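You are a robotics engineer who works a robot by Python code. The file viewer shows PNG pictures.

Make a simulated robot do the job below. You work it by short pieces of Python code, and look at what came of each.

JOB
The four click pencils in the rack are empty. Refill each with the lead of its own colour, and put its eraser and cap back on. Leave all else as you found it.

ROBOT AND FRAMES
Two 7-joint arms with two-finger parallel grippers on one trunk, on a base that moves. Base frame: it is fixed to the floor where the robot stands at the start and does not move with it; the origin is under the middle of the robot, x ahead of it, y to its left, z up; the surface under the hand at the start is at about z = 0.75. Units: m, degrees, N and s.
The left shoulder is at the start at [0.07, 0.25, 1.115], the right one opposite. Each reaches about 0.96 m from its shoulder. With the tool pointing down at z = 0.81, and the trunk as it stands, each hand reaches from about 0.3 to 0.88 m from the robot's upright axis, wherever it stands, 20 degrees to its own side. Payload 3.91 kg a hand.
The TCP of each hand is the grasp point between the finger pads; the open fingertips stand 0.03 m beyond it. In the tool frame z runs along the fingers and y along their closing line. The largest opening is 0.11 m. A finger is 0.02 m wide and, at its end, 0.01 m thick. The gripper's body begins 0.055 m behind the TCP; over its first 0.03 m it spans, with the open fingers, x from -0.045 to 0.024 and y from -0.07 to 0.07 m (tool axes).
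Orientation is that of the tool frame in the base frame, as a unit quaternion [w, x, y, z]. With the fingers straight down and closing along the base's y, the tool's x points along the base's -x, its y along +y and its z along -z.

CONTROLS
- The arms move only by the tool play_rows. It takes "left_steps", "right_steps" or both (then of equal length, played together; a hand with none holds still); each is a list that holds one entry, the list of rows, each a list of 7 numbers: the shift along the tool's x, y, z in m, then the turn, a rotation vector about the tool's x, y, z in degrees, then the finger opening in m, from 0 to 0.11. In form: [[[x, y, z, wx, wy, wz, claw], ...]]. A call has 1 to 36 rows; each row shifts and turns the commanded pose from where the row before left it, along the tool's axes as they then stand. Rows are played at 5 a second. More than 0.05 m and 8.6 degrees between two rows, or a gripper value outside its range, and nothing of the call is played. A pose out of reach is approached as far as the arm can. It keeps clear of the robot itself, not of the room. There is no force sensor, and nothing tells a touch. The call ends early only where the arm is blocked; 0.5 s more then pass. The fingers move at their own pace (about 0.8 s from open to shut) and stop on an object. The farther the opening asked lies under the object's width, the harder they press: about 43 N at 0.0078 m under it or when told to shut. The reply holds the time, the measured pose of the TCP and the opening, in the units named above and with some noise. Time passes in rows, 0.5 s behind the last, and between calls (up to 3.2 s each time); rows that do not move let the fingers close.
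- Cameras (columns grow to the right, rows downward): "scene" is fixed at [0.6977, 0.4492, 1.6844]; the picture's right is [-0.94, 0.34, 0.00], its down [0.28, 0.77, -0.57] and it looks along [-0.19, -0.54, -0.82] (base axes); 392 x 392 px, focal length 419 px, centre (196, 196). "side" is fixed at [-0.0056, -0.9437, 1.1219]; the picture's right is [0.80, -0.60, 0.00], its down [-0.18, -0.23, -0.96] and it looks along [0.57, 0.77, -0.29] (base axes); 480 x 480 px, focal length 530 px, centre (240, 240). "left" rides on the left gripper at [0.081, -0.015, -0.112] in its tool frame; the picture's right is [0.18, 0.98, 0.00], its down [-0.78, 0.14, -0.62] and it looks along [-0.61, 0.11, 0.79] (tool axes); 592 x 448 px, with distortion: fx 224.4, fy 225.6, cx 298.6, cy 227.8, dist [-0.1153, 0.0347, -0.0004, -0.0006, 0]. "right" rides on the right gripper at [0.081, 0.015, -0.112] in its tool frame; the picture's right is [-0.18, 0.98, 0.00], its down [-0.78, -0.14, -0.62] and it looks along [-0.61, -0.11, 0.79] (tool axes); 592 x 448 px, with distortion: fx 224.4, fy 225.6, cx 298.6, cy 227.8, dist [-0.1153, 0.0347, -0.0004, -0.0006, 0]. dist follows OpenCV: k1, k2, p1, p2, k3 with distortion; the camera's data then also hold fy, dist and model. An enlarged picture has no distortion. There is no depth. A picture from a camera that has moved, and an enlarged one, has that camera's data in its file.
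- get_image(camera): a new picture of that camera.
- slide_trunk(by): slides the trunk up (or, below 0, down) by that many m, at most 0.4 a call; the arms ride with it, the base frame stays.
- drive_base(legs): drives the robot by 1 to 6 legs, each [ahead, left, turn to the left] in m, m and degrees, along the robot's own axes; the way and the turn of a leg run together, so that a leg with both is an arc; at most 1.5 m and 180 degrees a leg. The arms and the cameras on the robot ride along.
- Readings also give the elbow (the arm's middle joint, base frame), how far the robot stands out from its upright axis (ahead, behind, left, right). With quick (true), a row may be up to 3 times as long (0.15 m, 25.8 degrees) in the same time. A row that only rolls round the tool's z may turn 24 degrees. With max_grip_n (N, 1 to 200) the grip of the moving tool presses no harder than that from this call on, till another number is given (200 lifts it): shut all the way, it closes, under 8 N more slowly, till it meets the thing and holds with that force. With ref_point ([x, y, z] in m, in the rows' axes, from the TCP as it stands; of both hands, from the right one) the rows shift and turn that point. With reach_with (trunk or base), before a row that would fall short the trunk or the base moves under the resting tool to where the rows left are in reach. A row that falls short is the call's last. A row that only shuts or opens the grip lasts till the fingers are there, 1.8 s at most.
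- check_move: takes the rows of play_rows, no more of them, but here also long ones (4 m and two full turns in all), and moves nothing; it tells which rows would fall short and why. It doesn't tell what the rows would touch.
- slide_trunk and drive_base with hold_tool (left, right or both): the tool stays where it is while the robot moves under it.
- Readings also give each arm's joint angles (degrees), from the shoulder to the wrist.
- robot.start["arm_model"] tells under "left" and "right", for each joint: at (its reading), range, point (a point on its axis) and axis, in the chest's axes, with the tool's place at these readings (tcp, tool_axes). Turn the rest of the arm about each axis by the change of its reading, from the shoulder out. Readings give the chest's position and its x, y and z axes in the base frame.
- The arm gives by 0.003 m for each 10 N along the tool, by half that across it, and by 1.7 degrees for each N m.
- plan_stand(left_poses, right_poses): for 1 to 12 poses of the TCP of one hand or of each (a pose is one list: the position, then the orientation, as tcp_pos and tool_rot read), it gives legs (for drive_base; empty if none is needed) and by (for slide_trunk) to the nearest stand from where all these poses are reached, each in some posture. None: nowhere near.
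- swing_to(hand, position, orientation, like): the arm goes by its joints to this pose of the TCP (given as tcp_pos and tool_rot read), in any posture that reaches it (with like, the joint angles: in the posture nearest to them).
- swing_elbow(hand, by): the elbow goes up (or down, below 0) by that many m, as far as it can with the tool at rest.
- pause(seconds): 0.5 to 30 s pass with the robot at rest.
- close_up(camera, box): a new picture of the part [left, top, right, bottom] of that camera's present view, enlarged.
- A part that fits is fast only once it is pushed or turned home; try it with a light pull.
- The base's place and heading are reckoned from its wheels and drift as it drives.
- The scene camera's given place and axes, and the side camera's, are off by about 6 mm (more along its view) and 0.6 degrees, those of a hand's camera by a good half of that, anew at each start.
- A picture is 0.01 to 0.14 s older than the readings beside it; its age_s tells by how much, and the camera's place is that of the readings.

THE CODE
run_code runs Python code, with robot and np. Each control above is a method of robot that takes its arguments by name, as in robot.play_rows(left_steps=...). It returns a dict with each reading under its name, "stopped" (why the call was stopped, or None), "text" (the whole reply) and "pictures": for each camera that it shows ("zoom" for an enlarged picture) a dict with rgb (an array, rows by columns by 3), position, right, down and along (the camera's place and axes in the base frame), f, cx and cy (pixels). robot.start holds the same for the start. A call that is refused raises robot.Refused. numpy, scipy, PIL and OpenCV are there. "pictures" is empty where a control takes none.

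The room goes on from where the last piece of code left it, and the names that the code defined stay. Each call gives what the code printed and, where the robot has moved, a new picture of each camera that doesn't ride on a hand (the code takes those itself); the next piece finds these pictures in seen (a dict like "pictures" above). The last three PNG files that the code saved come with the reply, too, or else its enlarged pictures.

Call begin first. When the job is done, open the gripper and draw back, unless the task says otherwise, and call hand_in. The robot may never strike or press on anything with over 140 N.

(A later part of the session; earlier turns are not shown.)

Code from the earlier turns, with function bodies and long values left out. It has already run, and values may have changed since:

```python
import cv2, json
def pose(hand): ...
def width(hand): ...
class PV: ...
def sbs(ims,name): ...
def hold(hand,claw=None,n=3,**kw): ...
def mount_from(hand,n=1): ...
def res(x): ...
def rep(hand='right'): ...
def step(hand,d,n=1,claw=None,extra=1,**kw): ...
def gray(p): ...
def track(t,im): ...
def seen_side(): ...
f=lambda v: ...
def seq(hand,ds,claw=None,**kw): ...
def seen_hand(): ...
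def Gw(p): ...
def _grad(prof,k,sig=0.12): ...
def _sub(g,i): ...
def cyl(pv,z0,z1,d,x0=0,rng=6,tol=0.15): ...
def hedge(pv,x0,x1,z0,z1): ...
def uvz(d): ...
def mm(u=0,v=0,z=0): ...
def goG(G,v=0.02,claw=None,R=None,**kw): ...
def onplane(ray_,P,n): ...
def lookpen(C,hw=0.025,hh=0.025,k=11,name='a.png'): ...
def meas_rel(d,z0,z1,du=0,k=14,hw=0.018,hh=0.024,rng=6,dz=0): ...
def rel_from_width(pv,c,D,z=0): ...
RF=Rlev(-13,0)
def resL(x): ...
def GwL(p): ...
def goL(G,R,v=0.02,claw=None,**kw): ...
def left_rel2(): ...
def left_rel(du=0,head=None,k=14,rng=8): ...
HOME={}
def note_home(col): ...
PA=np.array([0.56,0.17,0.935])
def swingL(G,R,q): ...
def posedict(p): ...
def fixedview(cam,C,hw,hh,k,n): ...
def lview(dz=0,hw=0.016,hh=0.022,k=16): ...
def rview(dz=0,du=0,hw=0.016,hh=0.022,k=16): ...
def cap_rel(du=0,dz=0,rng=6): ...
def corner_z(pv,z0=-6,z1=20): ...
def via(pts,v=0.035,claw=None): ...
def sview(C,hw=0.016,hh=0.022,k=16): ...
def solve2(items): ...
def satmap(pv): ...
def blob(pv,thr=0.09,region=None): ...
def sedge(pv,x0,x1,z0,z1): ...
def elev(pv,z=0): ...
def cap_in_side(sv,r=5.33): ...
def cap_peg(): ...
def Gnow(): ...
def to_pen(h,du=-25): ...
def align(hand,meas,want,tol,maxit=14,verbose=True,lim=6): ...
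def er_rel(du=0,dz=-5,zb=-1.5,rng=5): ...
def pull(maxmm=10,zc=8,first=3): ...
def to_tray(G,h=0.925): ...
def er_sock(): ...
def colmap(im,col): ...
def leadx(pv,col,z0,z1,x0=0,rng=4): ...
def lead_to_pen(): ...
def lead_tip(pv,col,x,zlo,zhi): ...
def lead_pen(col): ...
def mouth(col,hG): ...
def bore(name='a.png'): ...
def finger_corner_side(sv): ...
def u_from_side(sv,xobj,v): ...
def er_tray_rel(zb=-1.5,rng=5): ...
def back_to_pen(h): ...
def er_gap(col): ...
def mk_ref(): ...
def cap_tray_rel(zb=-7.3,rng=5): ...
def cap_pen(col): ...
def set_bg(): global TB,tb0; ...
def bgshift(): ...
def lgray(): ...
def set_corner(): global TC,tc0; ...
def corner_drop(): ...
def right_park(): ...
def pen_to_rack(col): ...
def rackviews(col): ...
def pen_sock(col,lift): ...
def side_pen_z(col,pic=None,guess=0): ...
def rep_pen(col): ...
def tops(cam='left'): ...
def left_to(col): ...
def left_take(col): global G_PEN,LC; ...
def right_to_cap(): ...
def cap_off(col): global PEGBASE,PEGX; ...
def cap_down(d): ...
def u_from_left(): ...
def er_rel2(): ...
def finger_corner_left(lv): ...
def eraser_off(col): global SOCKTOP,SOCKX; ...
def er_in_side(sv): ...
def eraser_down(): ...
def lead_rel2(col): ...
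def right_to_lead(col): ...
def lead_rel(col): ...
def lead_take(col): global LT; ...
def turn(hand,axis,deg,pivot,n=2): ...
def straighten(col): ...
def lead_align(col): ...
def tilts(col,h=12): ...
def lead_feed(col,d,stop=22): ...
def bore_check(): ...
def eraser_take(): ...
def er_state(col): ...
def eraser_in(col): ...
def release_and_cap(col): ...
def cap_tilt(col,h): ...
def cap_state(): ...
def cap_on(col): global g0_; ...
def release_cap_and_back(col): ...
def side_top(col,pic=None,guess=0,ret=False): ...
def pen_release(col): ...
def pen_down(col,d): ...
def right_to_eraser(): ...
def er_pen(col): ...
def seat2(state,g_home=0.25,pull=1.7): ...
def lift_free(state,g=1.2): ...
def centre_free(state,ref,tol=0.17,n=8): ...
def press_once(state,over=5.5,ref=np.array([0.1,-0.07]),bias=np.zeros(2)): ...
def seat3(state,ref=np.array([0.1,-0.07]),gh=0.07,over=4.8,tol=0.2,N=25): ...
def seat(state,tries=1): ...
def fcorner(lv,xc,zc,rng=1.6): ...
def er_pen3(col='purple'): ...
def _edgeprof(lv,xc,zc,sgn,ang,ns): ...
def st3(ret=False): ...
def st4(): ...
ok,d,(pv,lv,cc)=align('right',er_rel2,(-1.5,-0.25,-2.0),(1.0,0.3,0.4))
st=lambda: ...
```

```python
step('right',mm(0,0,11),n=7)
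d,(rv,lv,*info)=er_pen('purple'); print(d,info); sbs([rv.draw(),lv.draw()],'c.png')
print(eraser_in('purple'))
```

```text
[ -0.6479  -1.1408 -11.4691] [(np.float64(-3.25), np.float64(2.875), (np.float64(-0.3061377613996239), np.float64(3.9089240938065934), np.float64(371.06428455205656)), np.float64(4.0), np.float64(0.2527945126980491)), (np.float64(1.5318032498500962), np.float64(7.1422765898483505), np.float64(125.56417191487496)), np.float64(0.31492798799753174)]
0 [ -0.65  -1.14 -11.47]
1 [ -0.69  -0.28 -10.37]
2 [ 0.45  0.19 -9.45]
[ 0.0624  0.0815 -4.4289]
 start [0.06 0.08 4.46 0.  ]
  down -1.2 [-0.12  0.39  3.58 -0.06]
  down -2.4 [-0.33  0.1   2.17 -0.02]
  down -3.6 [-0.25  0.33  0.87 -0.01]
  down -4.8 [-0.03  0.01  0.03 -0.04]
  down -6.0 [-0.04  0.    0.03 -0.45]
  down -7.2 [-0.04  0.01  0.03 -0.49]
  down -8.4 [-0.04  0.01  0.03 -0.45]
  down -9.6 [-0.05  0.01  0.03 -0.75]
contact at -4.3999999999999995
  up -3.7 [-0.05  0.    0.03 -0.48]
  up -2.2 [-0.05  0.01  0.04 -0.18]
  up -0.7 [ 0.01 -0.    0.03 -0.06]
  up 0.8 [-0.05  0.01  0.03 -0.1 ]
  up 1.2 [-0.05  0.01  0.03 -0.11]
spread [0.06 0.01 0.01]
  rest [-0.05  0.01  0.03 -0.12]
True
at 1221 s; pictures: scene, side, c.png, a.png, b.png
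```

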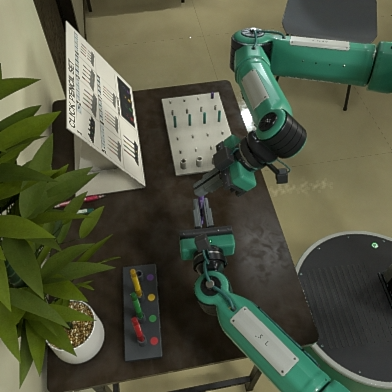

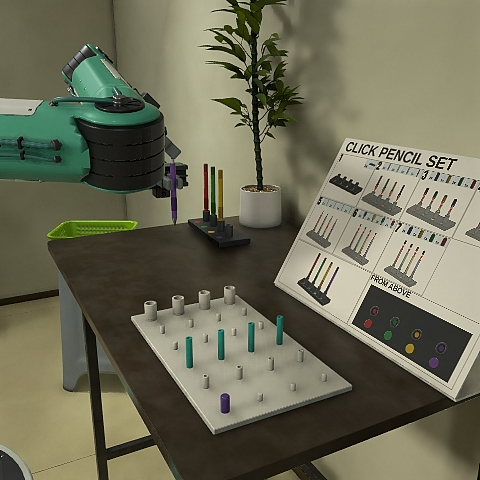

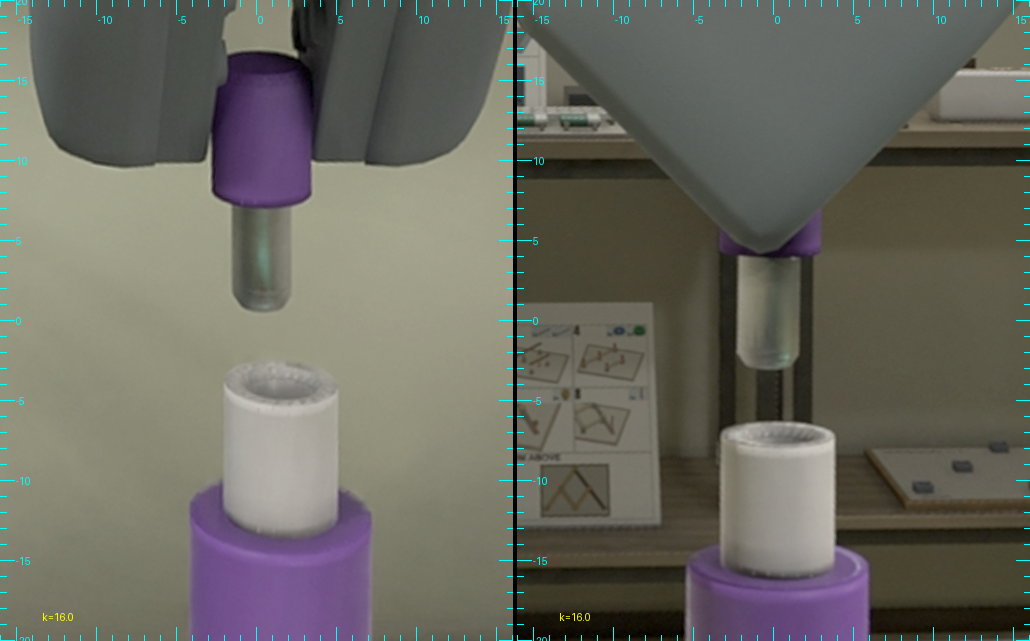

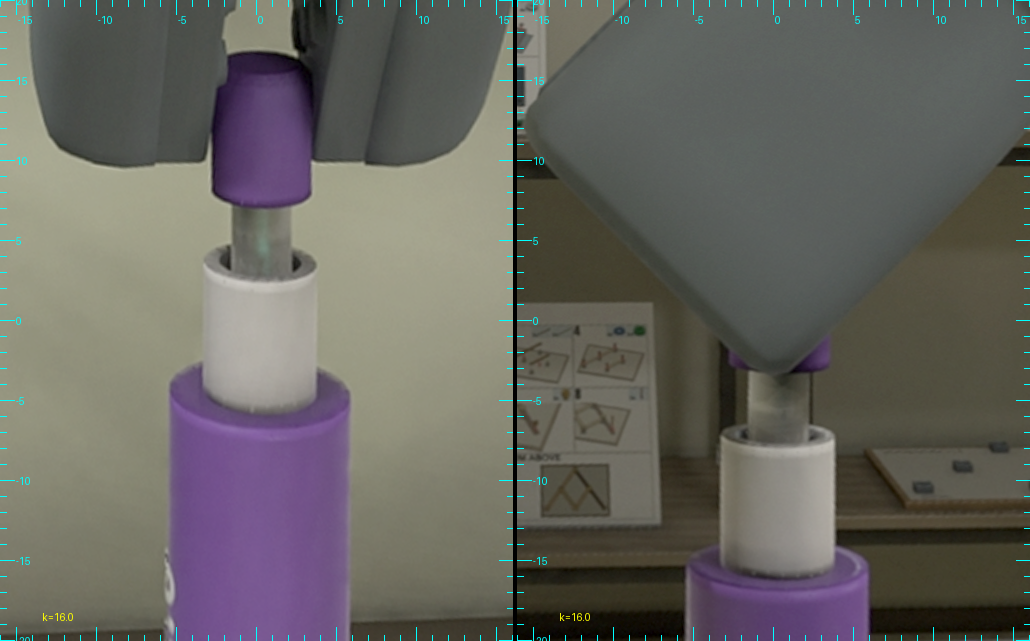

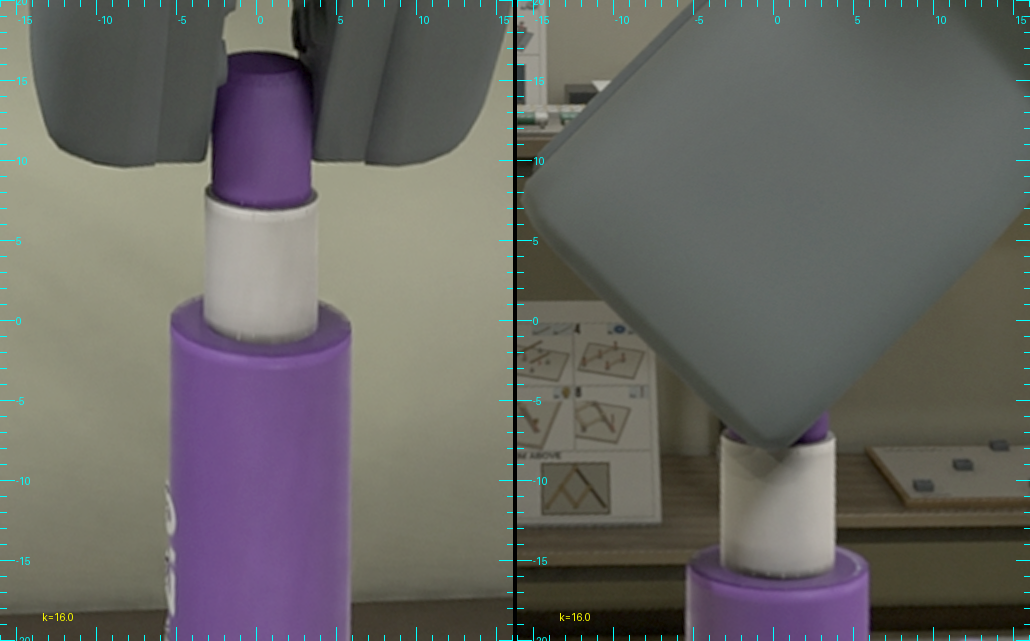

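```python
tot=0
for s in (1.3,0.6,0.5):
    step('right',mm(0,0,s),n=2); tot+=s; c=st(); print(s,c)
    if c[3]>0.08 or c[2]>0.5: break
step('right',mm(0,0,-tot+0.3),n=2); print('rest',st())
```

```text
1.3 [-0.05 -0.    0.04  0.23]
rest [-0.05  0.    0.04 -0.06]
at 1223 s; pictures: scene, side, 3721_zoom.png, 3722_zoom.png, 3723_zoom.png
```

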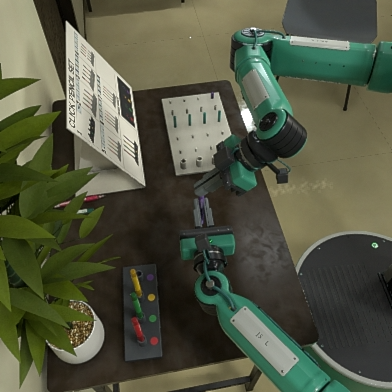

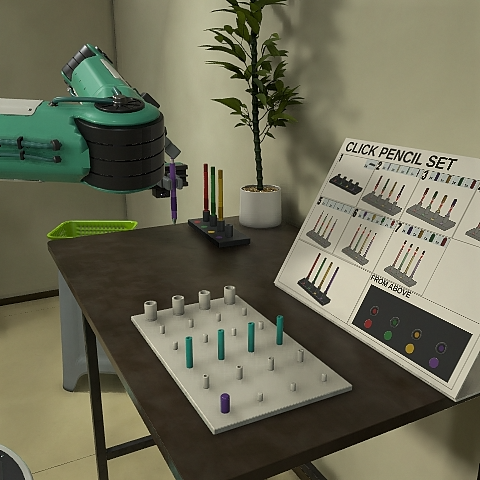

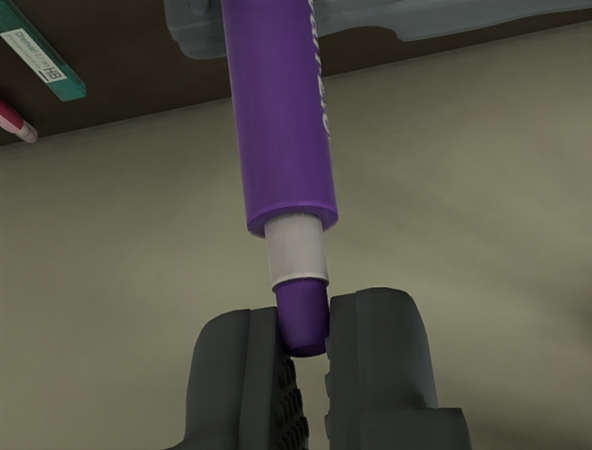

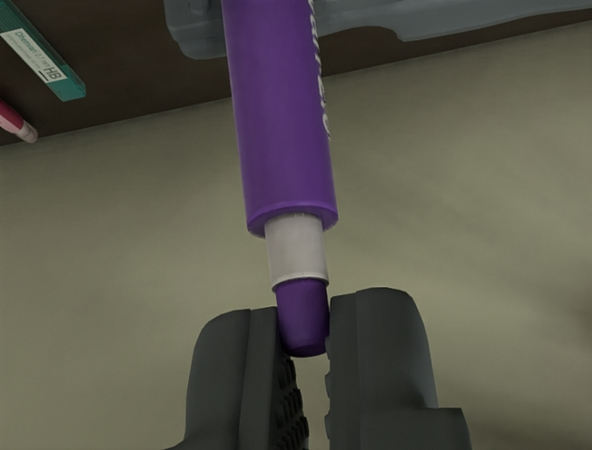

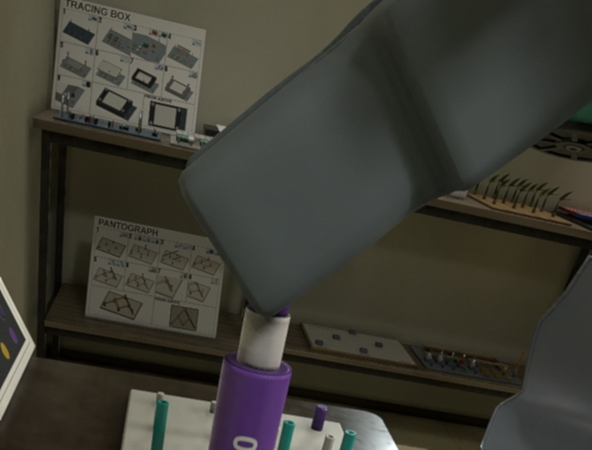

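```python
release_and_cap('purple')
```

```text
eraser top 4.467722675528027 barrel rim -12.396888447790147
G [ 0.2939 -0.5173  0.9225] err [-1.8  0.4 -2.5] deg [ 0.31 -0.01 -0.05] [  72.1  104.4  -74.2  118.6 -102.4   43.5 -157.5] w 0.0281
G [ 0.2943 -0.5163  0.7937] err [-1.6  1.5  1.5] deg [-0.08 -0.22 -0.08] [  63.9   99.9  -87.4  115.7 -126.1   26.3 -140.3] w 0.0281
G [ 0.2953 -0.5193  0.7701] err [ 0.  -1.2 -1.1] deg [ 0.1   0.38 -0.03] [  62.8   98.1  -89.2  113.8 -129.5   24.5 -137.6] w 0.0281
[-5.316   1.3261 -9.8517]
Traceback (most recent call last):
  File "code157", line 1, in <module>
    release_and_cap('purple')
    ~~~~~~~~~~~~~~~^^^^^^^^^^
  File "code101", line 11, in release_and_cap
    d,_=cap_tray_rel(-11); print(d); assert abs(d[2]+11)<4 and np.abs(d[:2]).max()<5
                                            ^^^^^^^^^^^^^^^^^^^^^^^^^^^^^^^^^^^^^^^^
AssertionError
at 1235 s; pictures: scene, side, a.png
```

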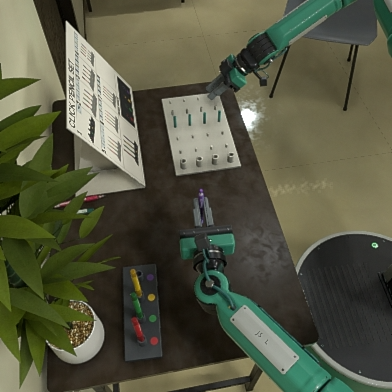

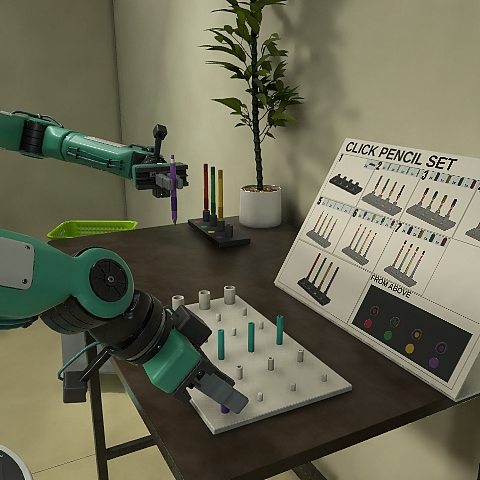

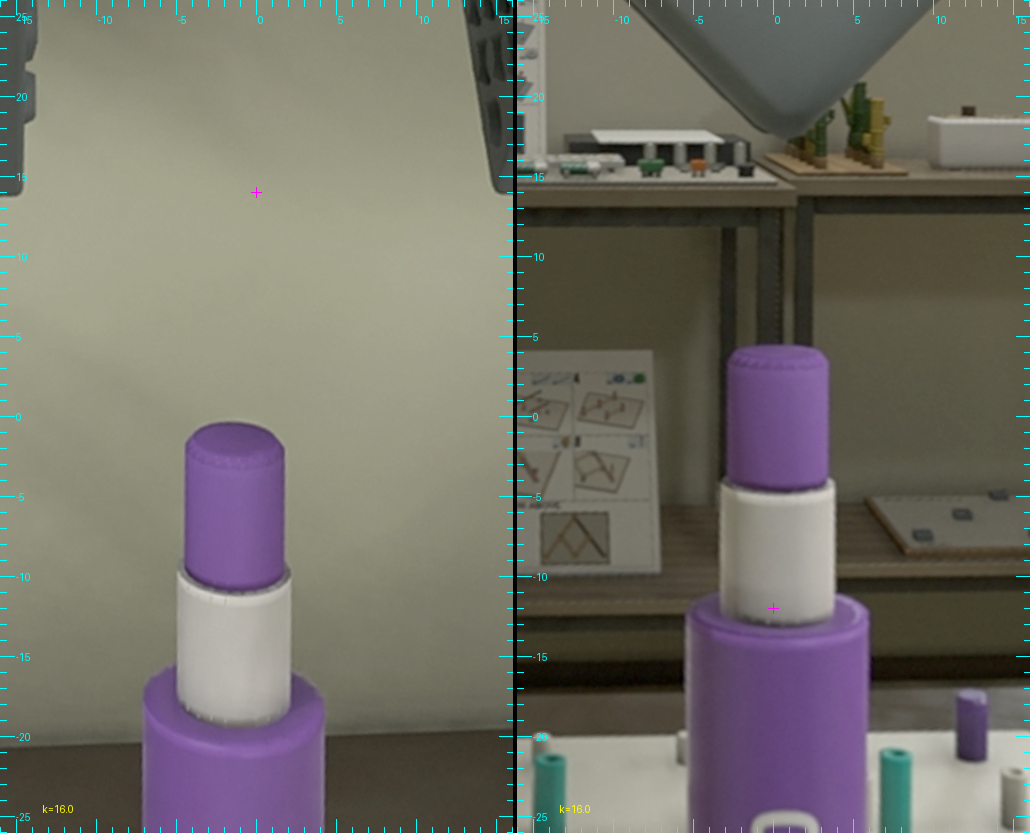

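```python
d,(pv,sv)=cap_tray_rel(-11); print(d); sbs([pv.draw(),sv.draw()],'a.png')
```

```text
[-5.385   1.3335 -9.8248]
at 1235 s; pictures: a.png
```

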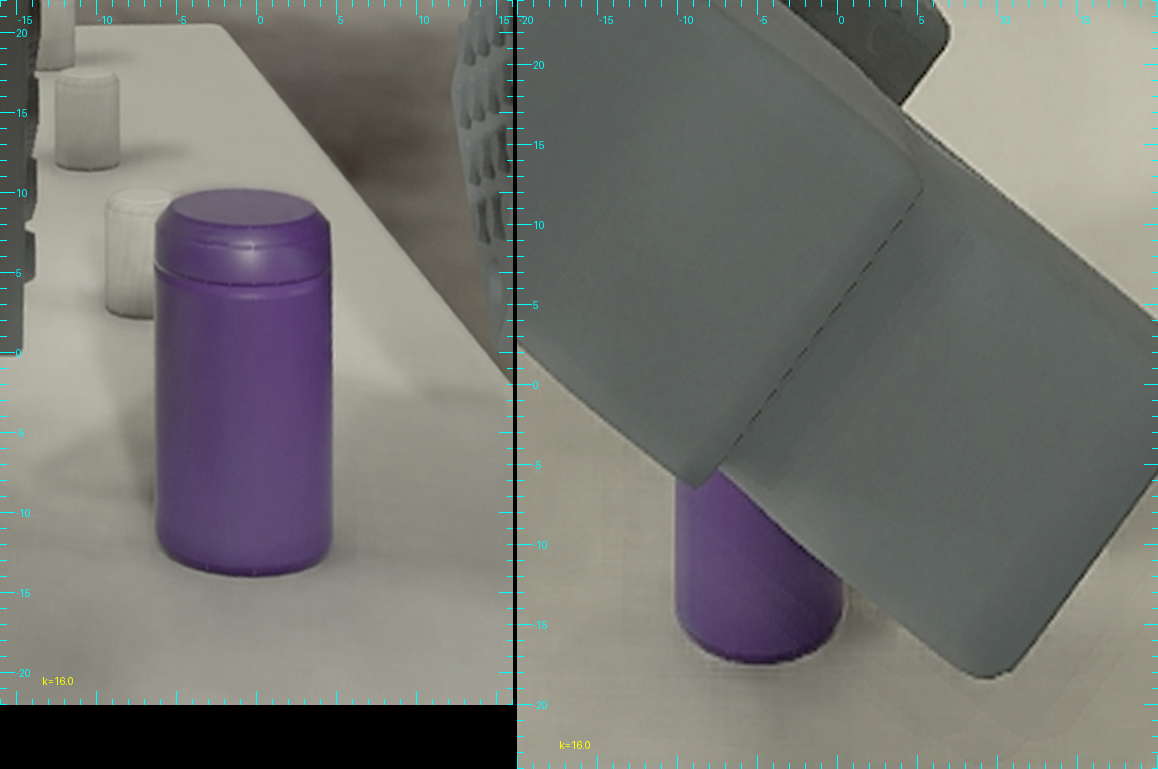

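```python
col='purple'
step('right',mm(0.8*(d[0]+1.2),0.8*(d[1]+0.25),0.8*(d[2]+7.6)),n=4)
ok,d,(pv,sv)=align('right',lambda:cap_tray_rel(-8),(-1.2,-0.25,-7.6),(1.3,0.3,0.8)); assert ok
a0=[pv.draw(),sv.draw()]
hold('right',0.0,1,max_grip_n=30); hold('right',0.0,2); print('width',width('right'))
step('right',mm(0,0,16),n=8)
assert 0.009<width('right')<0.011
sbs(a0,'a.png')
back_to_pen(16+7.6+8)
d,(rv,lv,*info)=cap_pen(col); print(d,info)
sbs([rv.draw(),lv.draw()],'b.png')
```

```text
0 [-2.09  1.26 -8.79]
1 [-1.93 -0.18 -8.41]
2 [-0.66  0.3  -7.79]
3 [-1.81 -0.05 -8.14]
width 0.0097
G [ 0.2924 -0.5143  0.9254] err [-0.4  1.5  0.4] deg [ 0.04 -0.08 -0.02] [  67.7  105.   -69.7  119.1 -101.9   43.1 -156.9] w 0.0097
G [ 0.5059 -0.062   1.0011] err [-1.  -0.6 -1.5] deg [-0.27 -0.31  0.35] [  86.3   29.9  -72.2  116.8 -131.9   99.1 -103.3] w 0.0097
G [ 0.514  -0.0352  0.993 ] err [ 0.8 -2.6  0.3] deg [-0.08  0.29 -0.22] [  86.4   25.5  -73.6  114.3 -132.7  100.2 -101.1] w 0.0097
[ -1.1872   3.9005 -23.3534] [np.float64(11.0), np.float64(-1.2839595083152098), np.float64(0.19144329607523858), (np.float64(-3.4339489098975484), np.float64(11.505347974743096), np.float64(353.84521627297715)), np.float64(0.3463171105879468)]
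at 1252 s; pictures: scene, side, a.png, b.png
```

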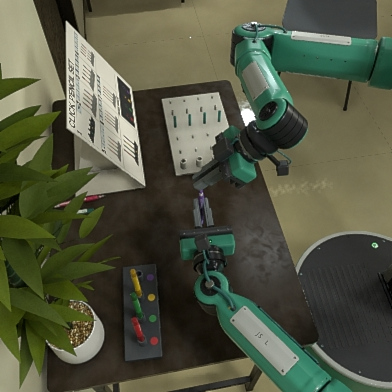

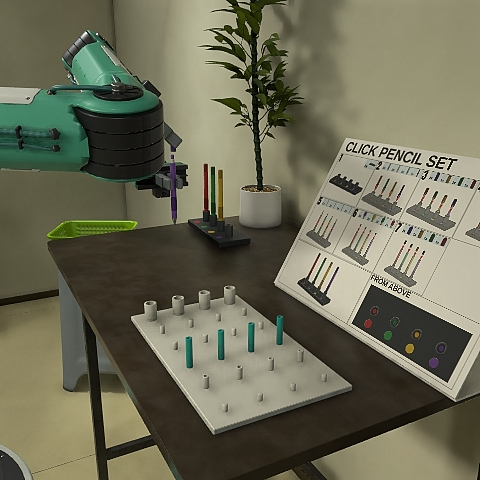

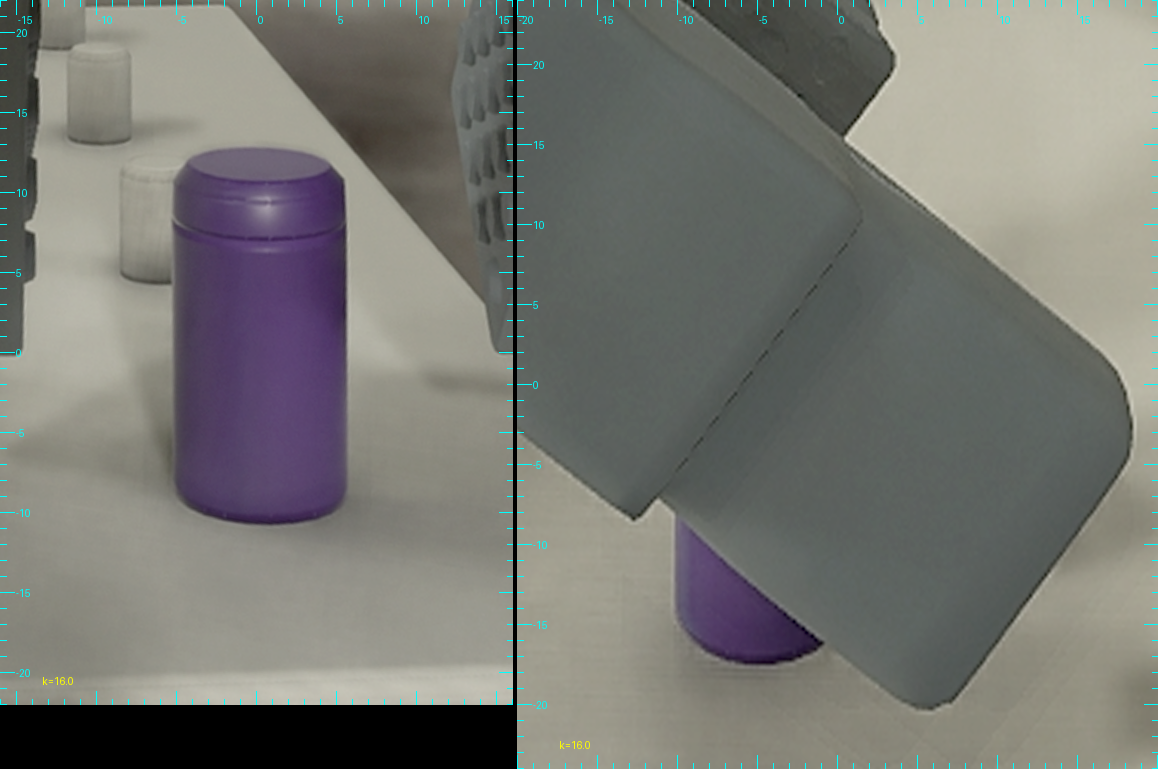

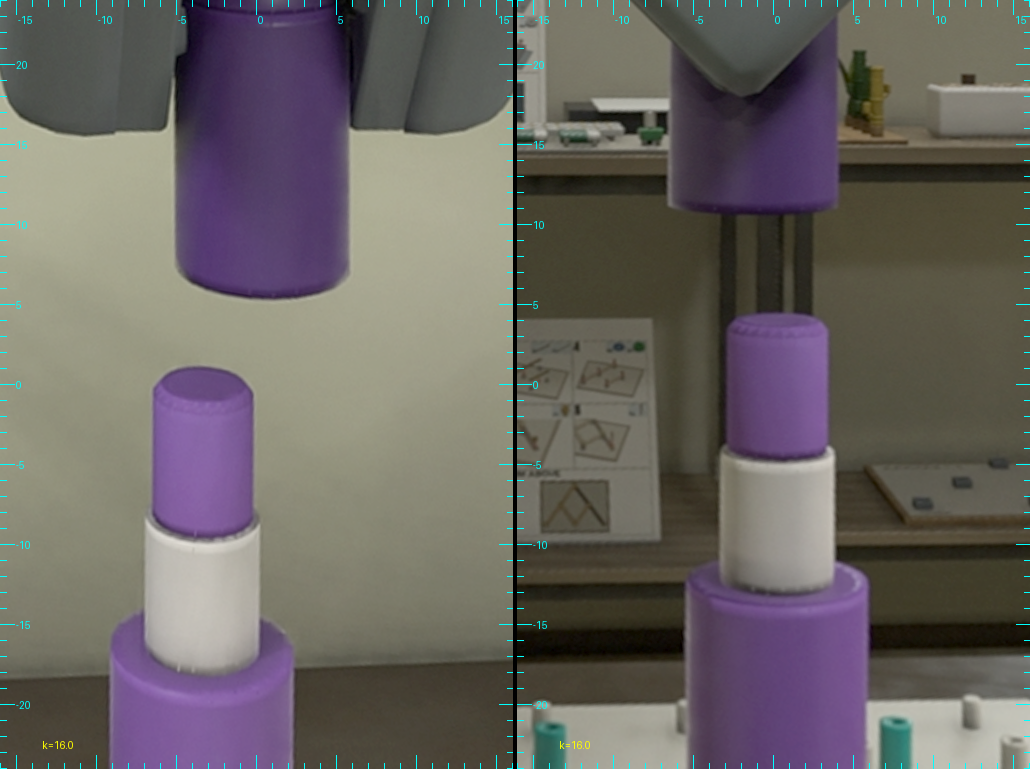

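```python
print(cap_on('purple'))
```

```text
tilt 0.47 [ -1.19   3.9  -23.35]
0 [ -0.48  -0.23 -18.72]
[  0.0197  -0.696  -10.6204]
[-0.4023 -0.1084 -5.0155]
 start [-0.41 -0.1   5.87  0.  ]
  down -1.2 [-0.4  -0.22  4.91  0.03]
  down -2.4 [ 0.38  0.07  3.96 -0.04]
  down -3.6 [-0.32  0.34  1.69 -0.12]
  down -4.8 [ 0.27 -0.13  0.59 -0.01]
  down -6.0 [-0.41  0.28  0.16 -0.15]
  down -7.2 [-0.38  0.35  0.06 -0.35]
  down -8.4 [-0.36  0.31  0.01 -0.36]
  down -9.6 [-0.36  0.26 -0.03 -0.35]
  down -10.8 [-0.32  0.16 -0.17 -0.51]
  down -12.0 [-0.14  0.04 -0.14 -0.63]
contact at -6.8
  up -3.7 [-0.07  0.02  0.   -0.31]
  up -2.2 [-0.07  0.02  0.01 -0.24]
  up -0.7 [-0.04  0.02  0.04 -0.16]
  up 0.8 [ 0.03 -0.    0.16 -0.06]
  up 1.2 [ 0.02 -0.01  0.18  0.09]
spread [0.17 0.05 0.32]
  rest [ 0.02 -0.01  0.18 -0.24]
False
at 1265 s; pictures: scene, side, a.png, b.png
```

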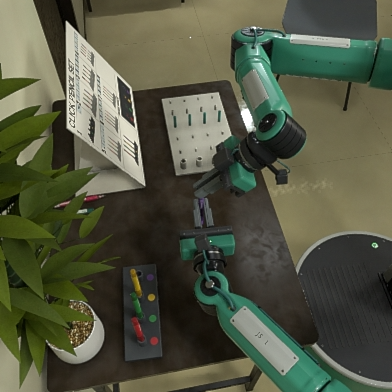

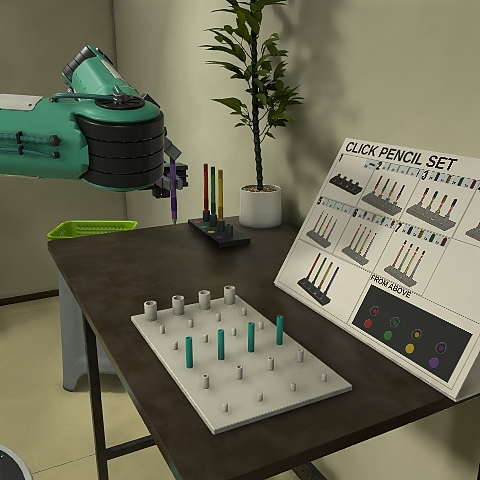

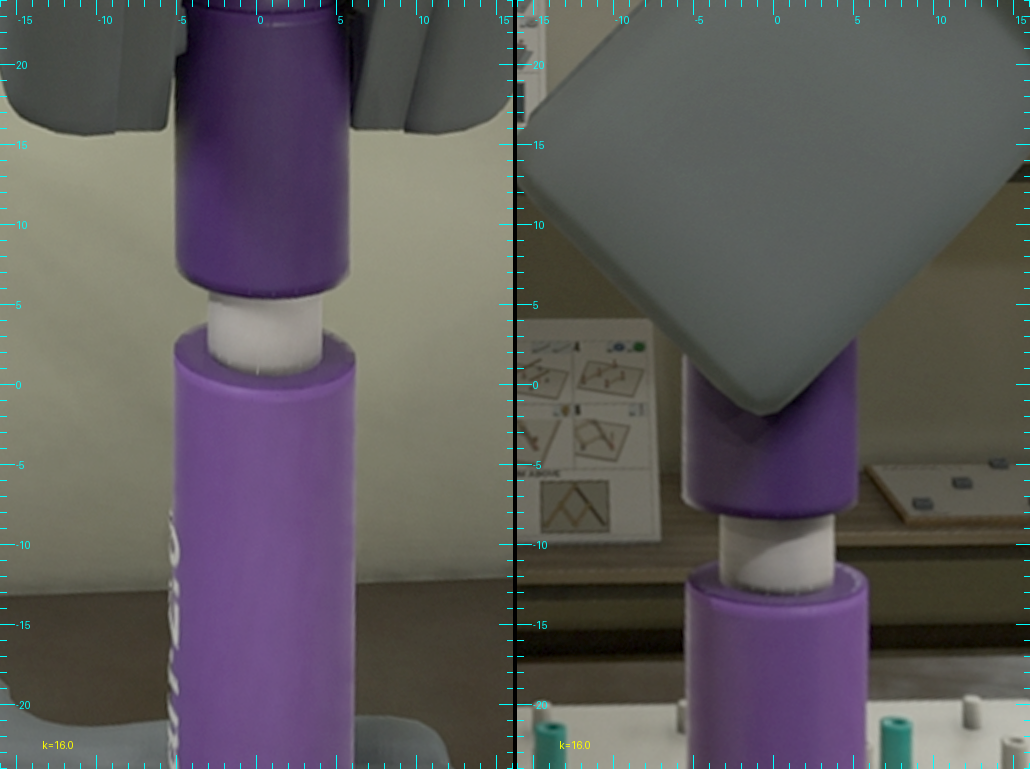

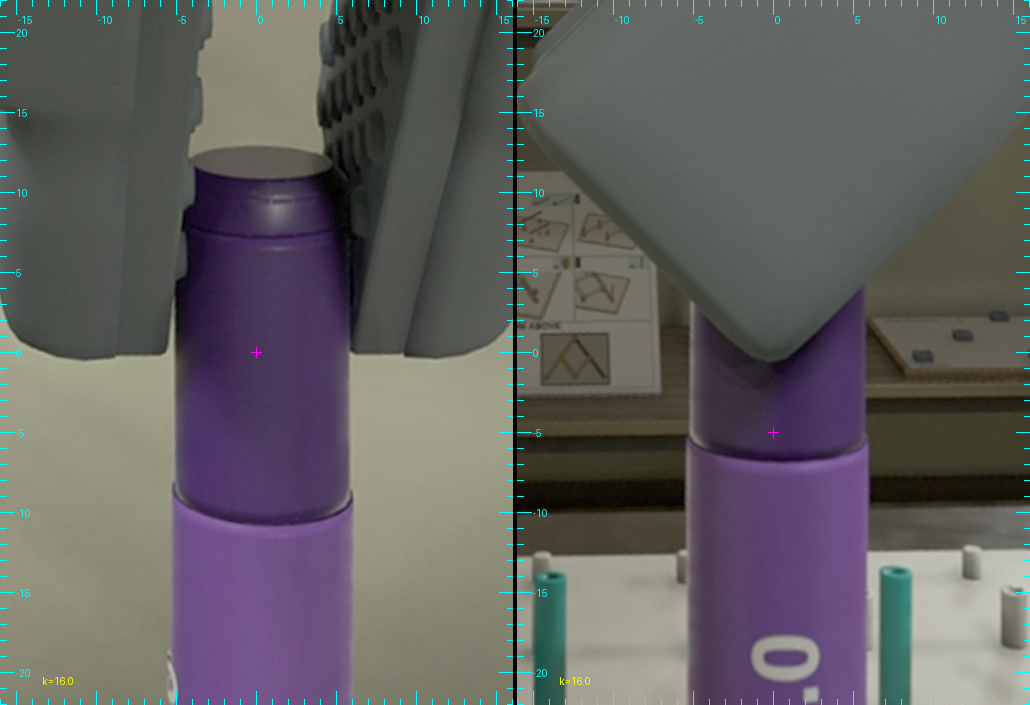

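```python
for s in (-2,-2,2,2,1.2,1.0,0.6):
    step('right',mm(0,0,s),n=2); c=cap_state(); print(s,c)
    if s>0 and (c[3]>0.18 or c[2]>0.7): break
step('right',mm(0,0,-2),n=2); print('rest',cap_state())
```

```text
-2 [ 0.03 -0.    0.12 -0.29]
-2 [ 0.04 -0.    0.12 -0.67]
2 [ 0.03 -0.03  0.21 -0.27]
2 [ 0.02 -0.02  0.23 -0.06]
1.2 [ 0.02 -0.03  0.22  0.06]
1.0 [ 0.01 -0.04  0.27  0.2 ]
rest [ 0.02 -0.03  0.24  0.07]
at 1271 s; pictures: scene, side, 3898_zoom.png, 3899_zoom.png, 3900_zoom.png
```

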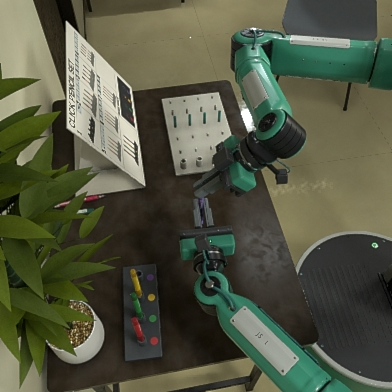

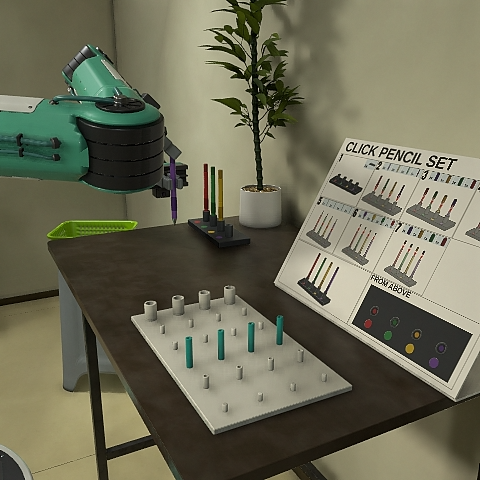

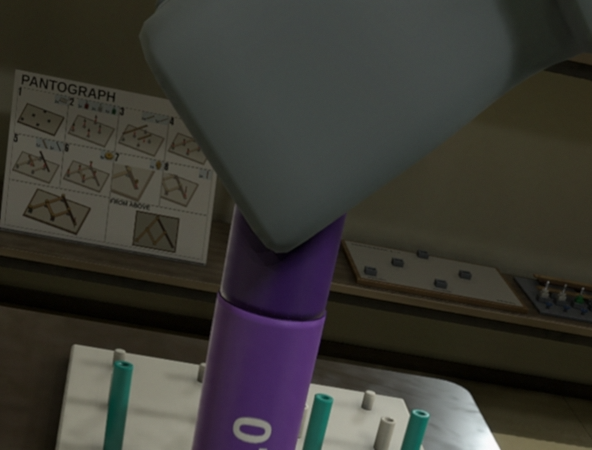

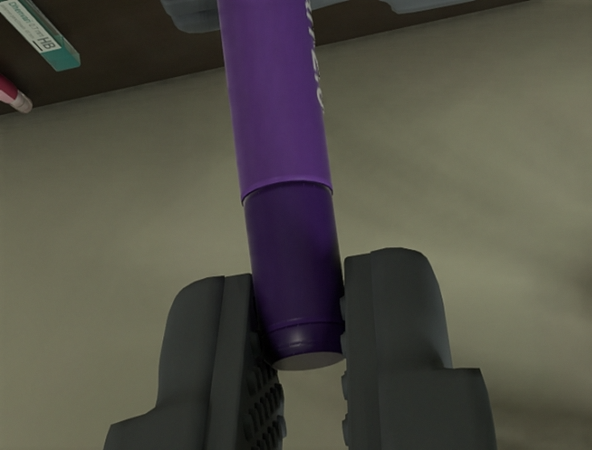

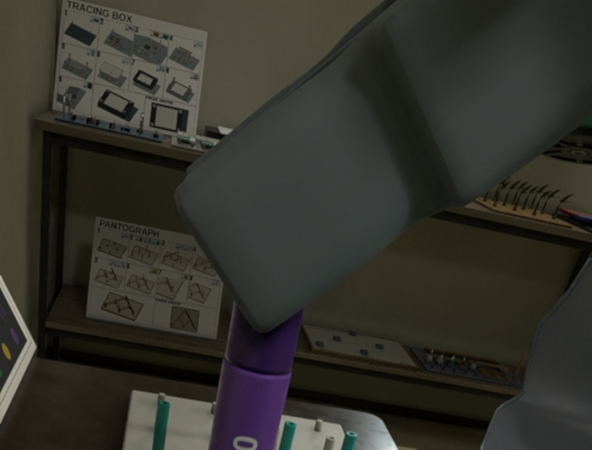

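```python
d=release_cap_and_back('purple'); print(d)
```

```text
cap top 12.915032469433134 seam -9.873686375407782
G [ 0.4196 -0.2114  0.9741] err [-0.1 -1.4 -0.9] deg [-0.09 -0.07  0.29] [  83.5   59.3  -72.2  132.7 -127.3   86.8 -109.4] w 0.0298
left [0.5606 0.1704 0.9342] [-0.22  0.19  0.1 ] [ 69.7  45.7 -92.5 126.8 -22.4 -82.  -84.7] [0.3706, 0.5869, 0.9755] 0.0098
left at [0.6079 0.0373 0.8962] err mm [-1.1 -2.8 -0.8] deg [ 0.41  0.03 -0.24] w 0.0098
  joints [ 69.   24.9 -91.9 102.5 -22.5 -78.4 -83.9] elbow [0.4124, 0.4518, 0.9467]
left at [0.6721 0.0289 0.8934] err mm [4.6 2.3 0.4] deg [-0.11 -0.23  0.25] w 0.0098
  joints [ 70.3  22.3 -91.1  91.1 -21.9 -70.3 -81.2] elbow [0.4173, 0.4329, 0.9544]
in hand [ 0.7506 -0.2403 39.5533]
[-2.9018 -5.3562  0.    ] [[-0.26 10.61 -0.89 19.13]
 [-0.17 10.74  2.37 18.4 ]]
[-2.9018 -5.3562  0.    ]
at 1286 s; pictures: scene, side, a.png, b.png
```

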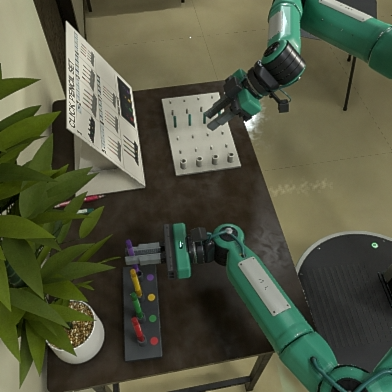

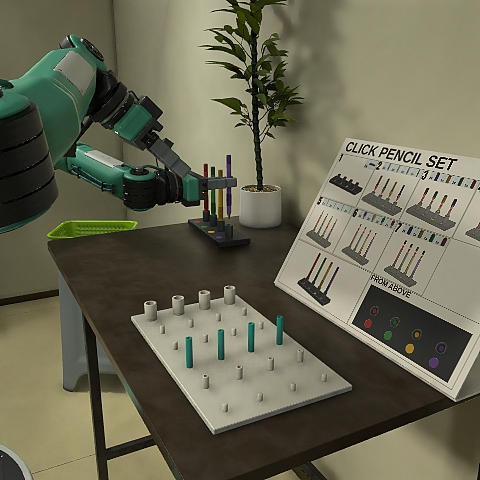

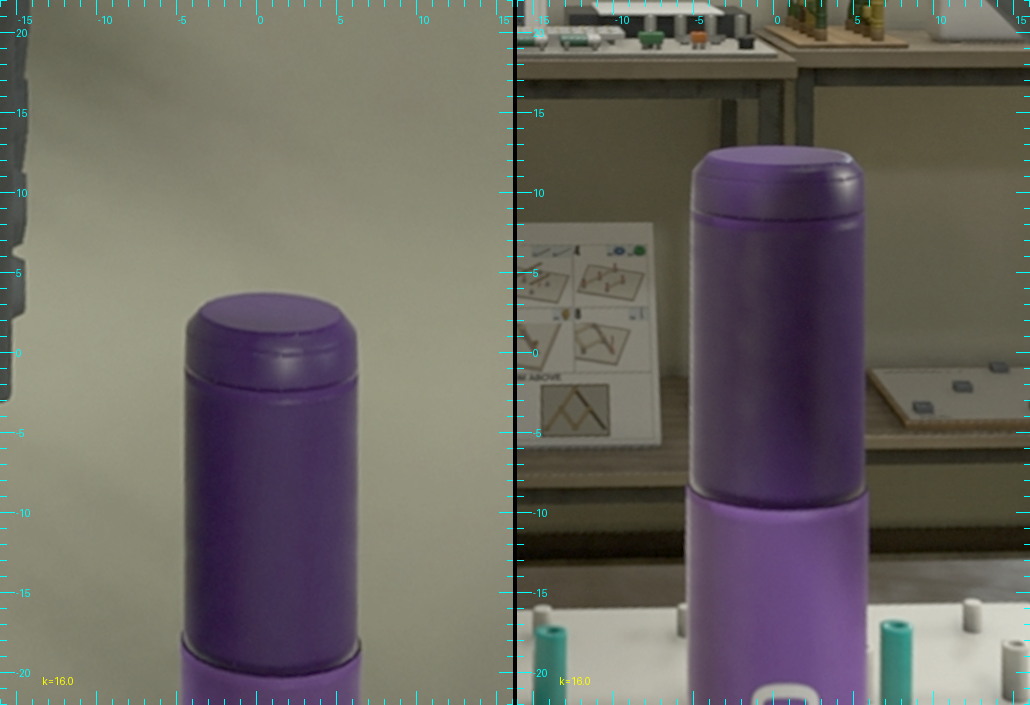

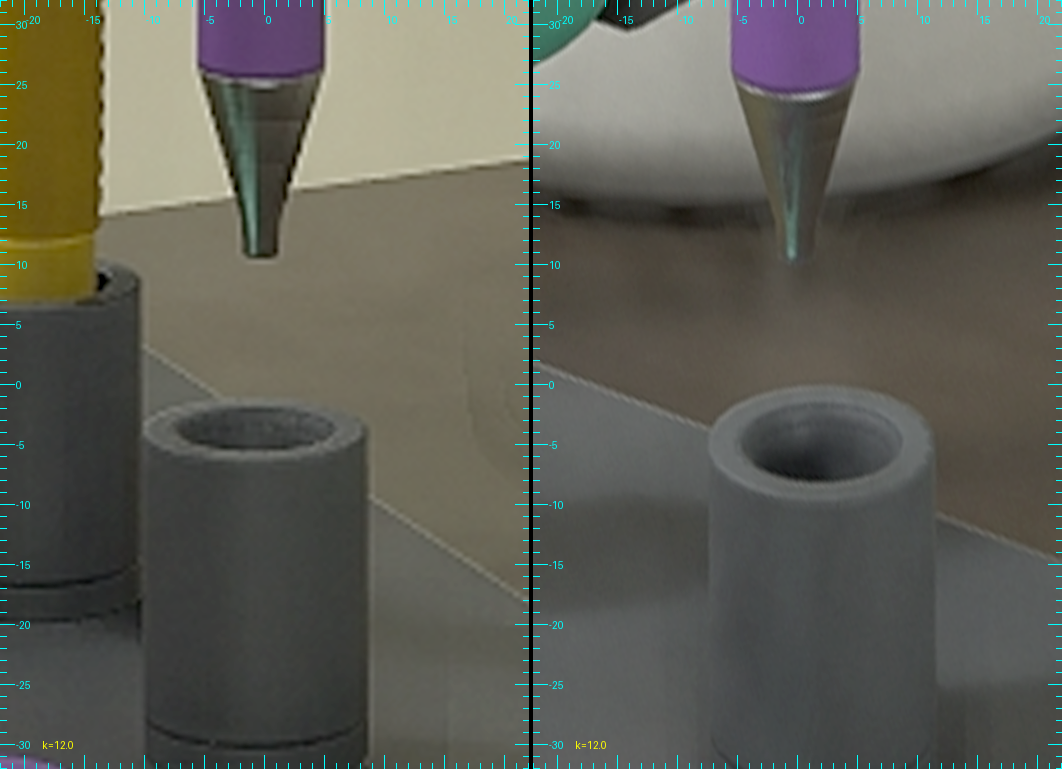

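```python
step('left',mm(0.75*d[0],0.75*d[1],0),n=4)
print(pose('left')[0], HOME['purple']['P'])
```

```text
[0.6659 0.0255 0.8951] [0.6675 0.0266 0.853 ]
at 1287 s; pictures: scene, side
```

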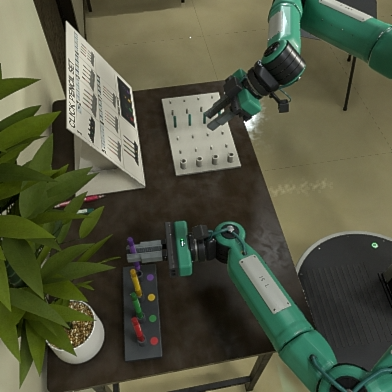

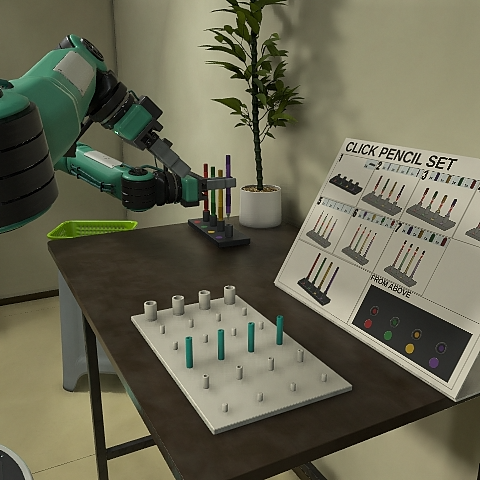

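```python
d,(vs,vr,inf)=pen_sock('purple',39); print(d,np.array(inf)); sbs([vs.draw(),vr.draw()],'b.png')
```

```text
[ 0.9754 -0.2882  0.    ] [[-1.8  10.67 -0.79 18.94]
 [ 1.71 10.92  2.52 18.31]]
at 1287 s; pictures: b.png
```

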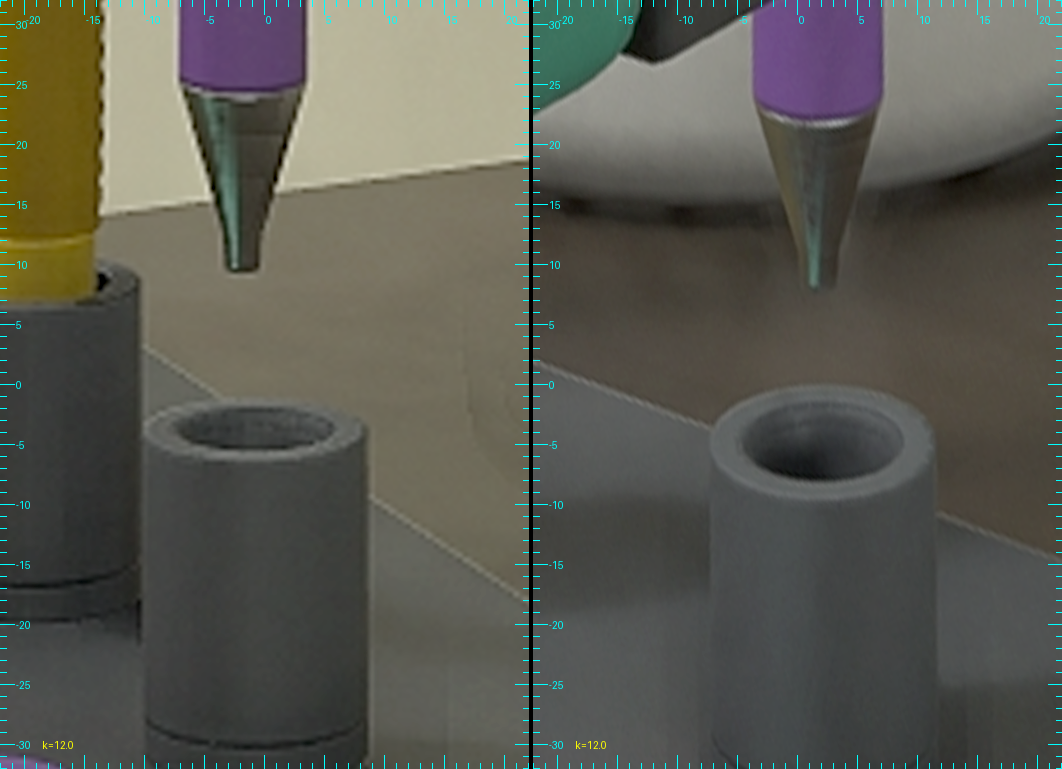

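```python
for z0,z1 in ((-28,-22),(-22,-16),(-16,-11),(-9,-5.5)):
    print(z0,z1,np.round(cyl(vr,z0,z1,18.85,x0=2,rng=2,tol=0.02),2))
```

```text
-28 -22 [ 2.35 18.51 15.06]
-22 -16 [ 2.11 18.99 25.46]
-16 -11 [ 2.09 18.75 40.29]
-9 -5.5 [ 2.14 19.01 23.99]
at 1287 s; pictures: none, as the robot has not moved
```

```python
def pen_sock(col,lift):
    vs,vr=rackviews(col); it=[]; inf=[]
    for pv in (vs,vr):
        so=cyl(pv,-18,-11,18.85,rng=3.5,tol=0.02); z0=max(lift-14,-1); bo=cyl(pv,z0,z0+5,10.7,x0=so[0],rng=4,tol=0.06)
        it.append((pv,bo[0],so[0])); inf.append((round(bo[0],2),round(bo[1],2),round(so[0],2),round(so[1],2)))
    d=solve2(it); return np.array([d[0],d[1],0]),(vs,vr,inf)
d,(vs,vr,inf)=pen_sock('purple',39); print(d,np.array(inf))
assert np.abs(d).max()<2.5
pen_down('purple',0.7*d); print(tops('side'))
```

```text
[1.2333 0.4005 0.    ] [[-1.8  10.67 -0.81 18.95]
 [ 1.7  10.92  2.12 18.83]]
home 0.8775541250702534 -0.4368846964621138 lift 40.197826124259514
0 [-0.27 -0.38  0.  ]
[[-0.71 10.64 -0.81 18.95]
 [ 1.97 11.    2.12 18.86]]
7.749542006000278 0.14596335179949627
  dz -0.07 dx 0.12
  dz -0.41 dx -0.82
  dz -0.23 dx 0.25
  dz -0.16 dx 0.24
  dz -0.08 dx 0.28
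  dz -0.09 dx 0.28
{'red': (np.float64(-4.09), np.float64(-4.39), 'tilt deg', np.float64(0.33)), 'green': (np.float64(-4.13), np.float64(-4.33), 'tilt deg', np.float64(0.22)), 'yellow': (np.float64(-4.31), np.float64(-4.36), 'tilt deg', np.float64(0.05)), 'purple': (np.float64(-3.87), np.float64(-4.02), 'tilt deg', np.float64(0.15))}
at 1297 s; pictures: scene, side, a.png
```

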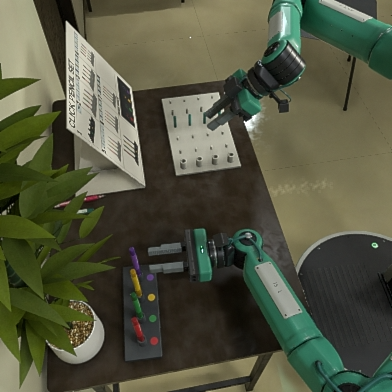

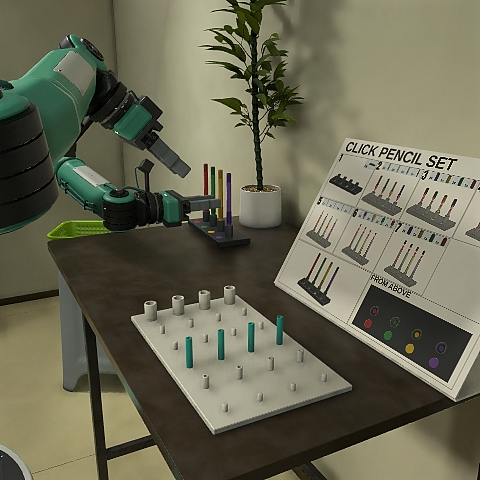

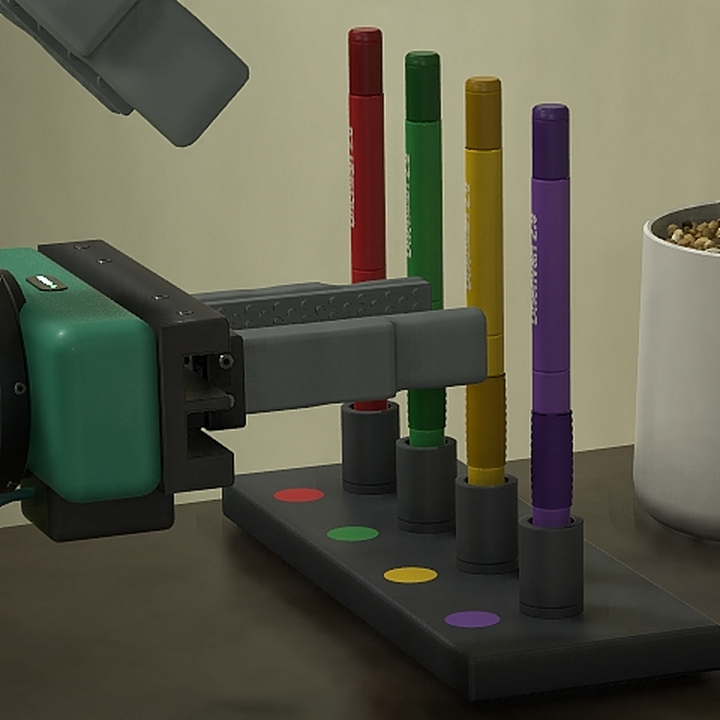

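```python
step('left',mm(-30,0,30),n=4)
goL(PA+mm(-15,0,10),RF,v=0.025)
hold('left',0.08,5); hold('right',0.08,5)
robot.pause(seconds=2)
from PIL import Image
S0=robot.start['pictures']
a=robot.get_image(camera='scene')['pictures']['scene']['rgb']; b=robot.get_image(camera='side')['pictures']['side']['rgb']
up=lambda im:cv2.resize(np.asarray(im),(700,700),interpolation=cv2.INTER_CUBIC)
Image.fromarray(np.vstack([np.hstack([up(S0['scene']['rgb']),up(a)]),np.hstack([up(S0['side']['rgb']),up(b)])])).save('a.png')
z1=robot.close_up(camera='side',box=[170,155,260,250])['pictures']['zoom']['rgb']; z2=robot.close_up(camera='side',box=[120,240,360,440])['pictures']['zoom']['rgb']
Image.fromarray(np.asarray(z1)).save('b.png'); Image.fromarray(np.asarray(z2)).save('c.png')
print(tops('side'), pose('left')[0], pose('right')[0], width('left'), width('right'))
```

```text
left at [0.5297 0.1771 0.944 ] err mm [-0.1  0.1 -1. ] deg [-0.01 -0.08 -0.15] w 0.0319
  joints [ 68.7  46.6 -91.3 129.7 -22.7 -83.2 -86.5] elbow [0.364, 0.5902, 0.9745]
{'red': (np.float64(-4.09), np.float64(-4.39), 'tilt deg', np.float64(0.33)), 'green': (np.float64(-4.13), np.float64(-4.33), 'tilt deg', np.float64(0.22)), 'yellow': (np.float64(-4.31), np.float64(-4.36), 'tilt deg', np.float64(0.05)), 'purple': (np.float64(-3.87), np.float64(-4.02), 'tilt deg', np.float64(0.15))} [0.5296 0.177  0.9439] [ 0.4044 -0.2081  0.9996] 0.0796 0.08
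at 1306 s; pictures: scene, side, a.png, b.png, c.png
```

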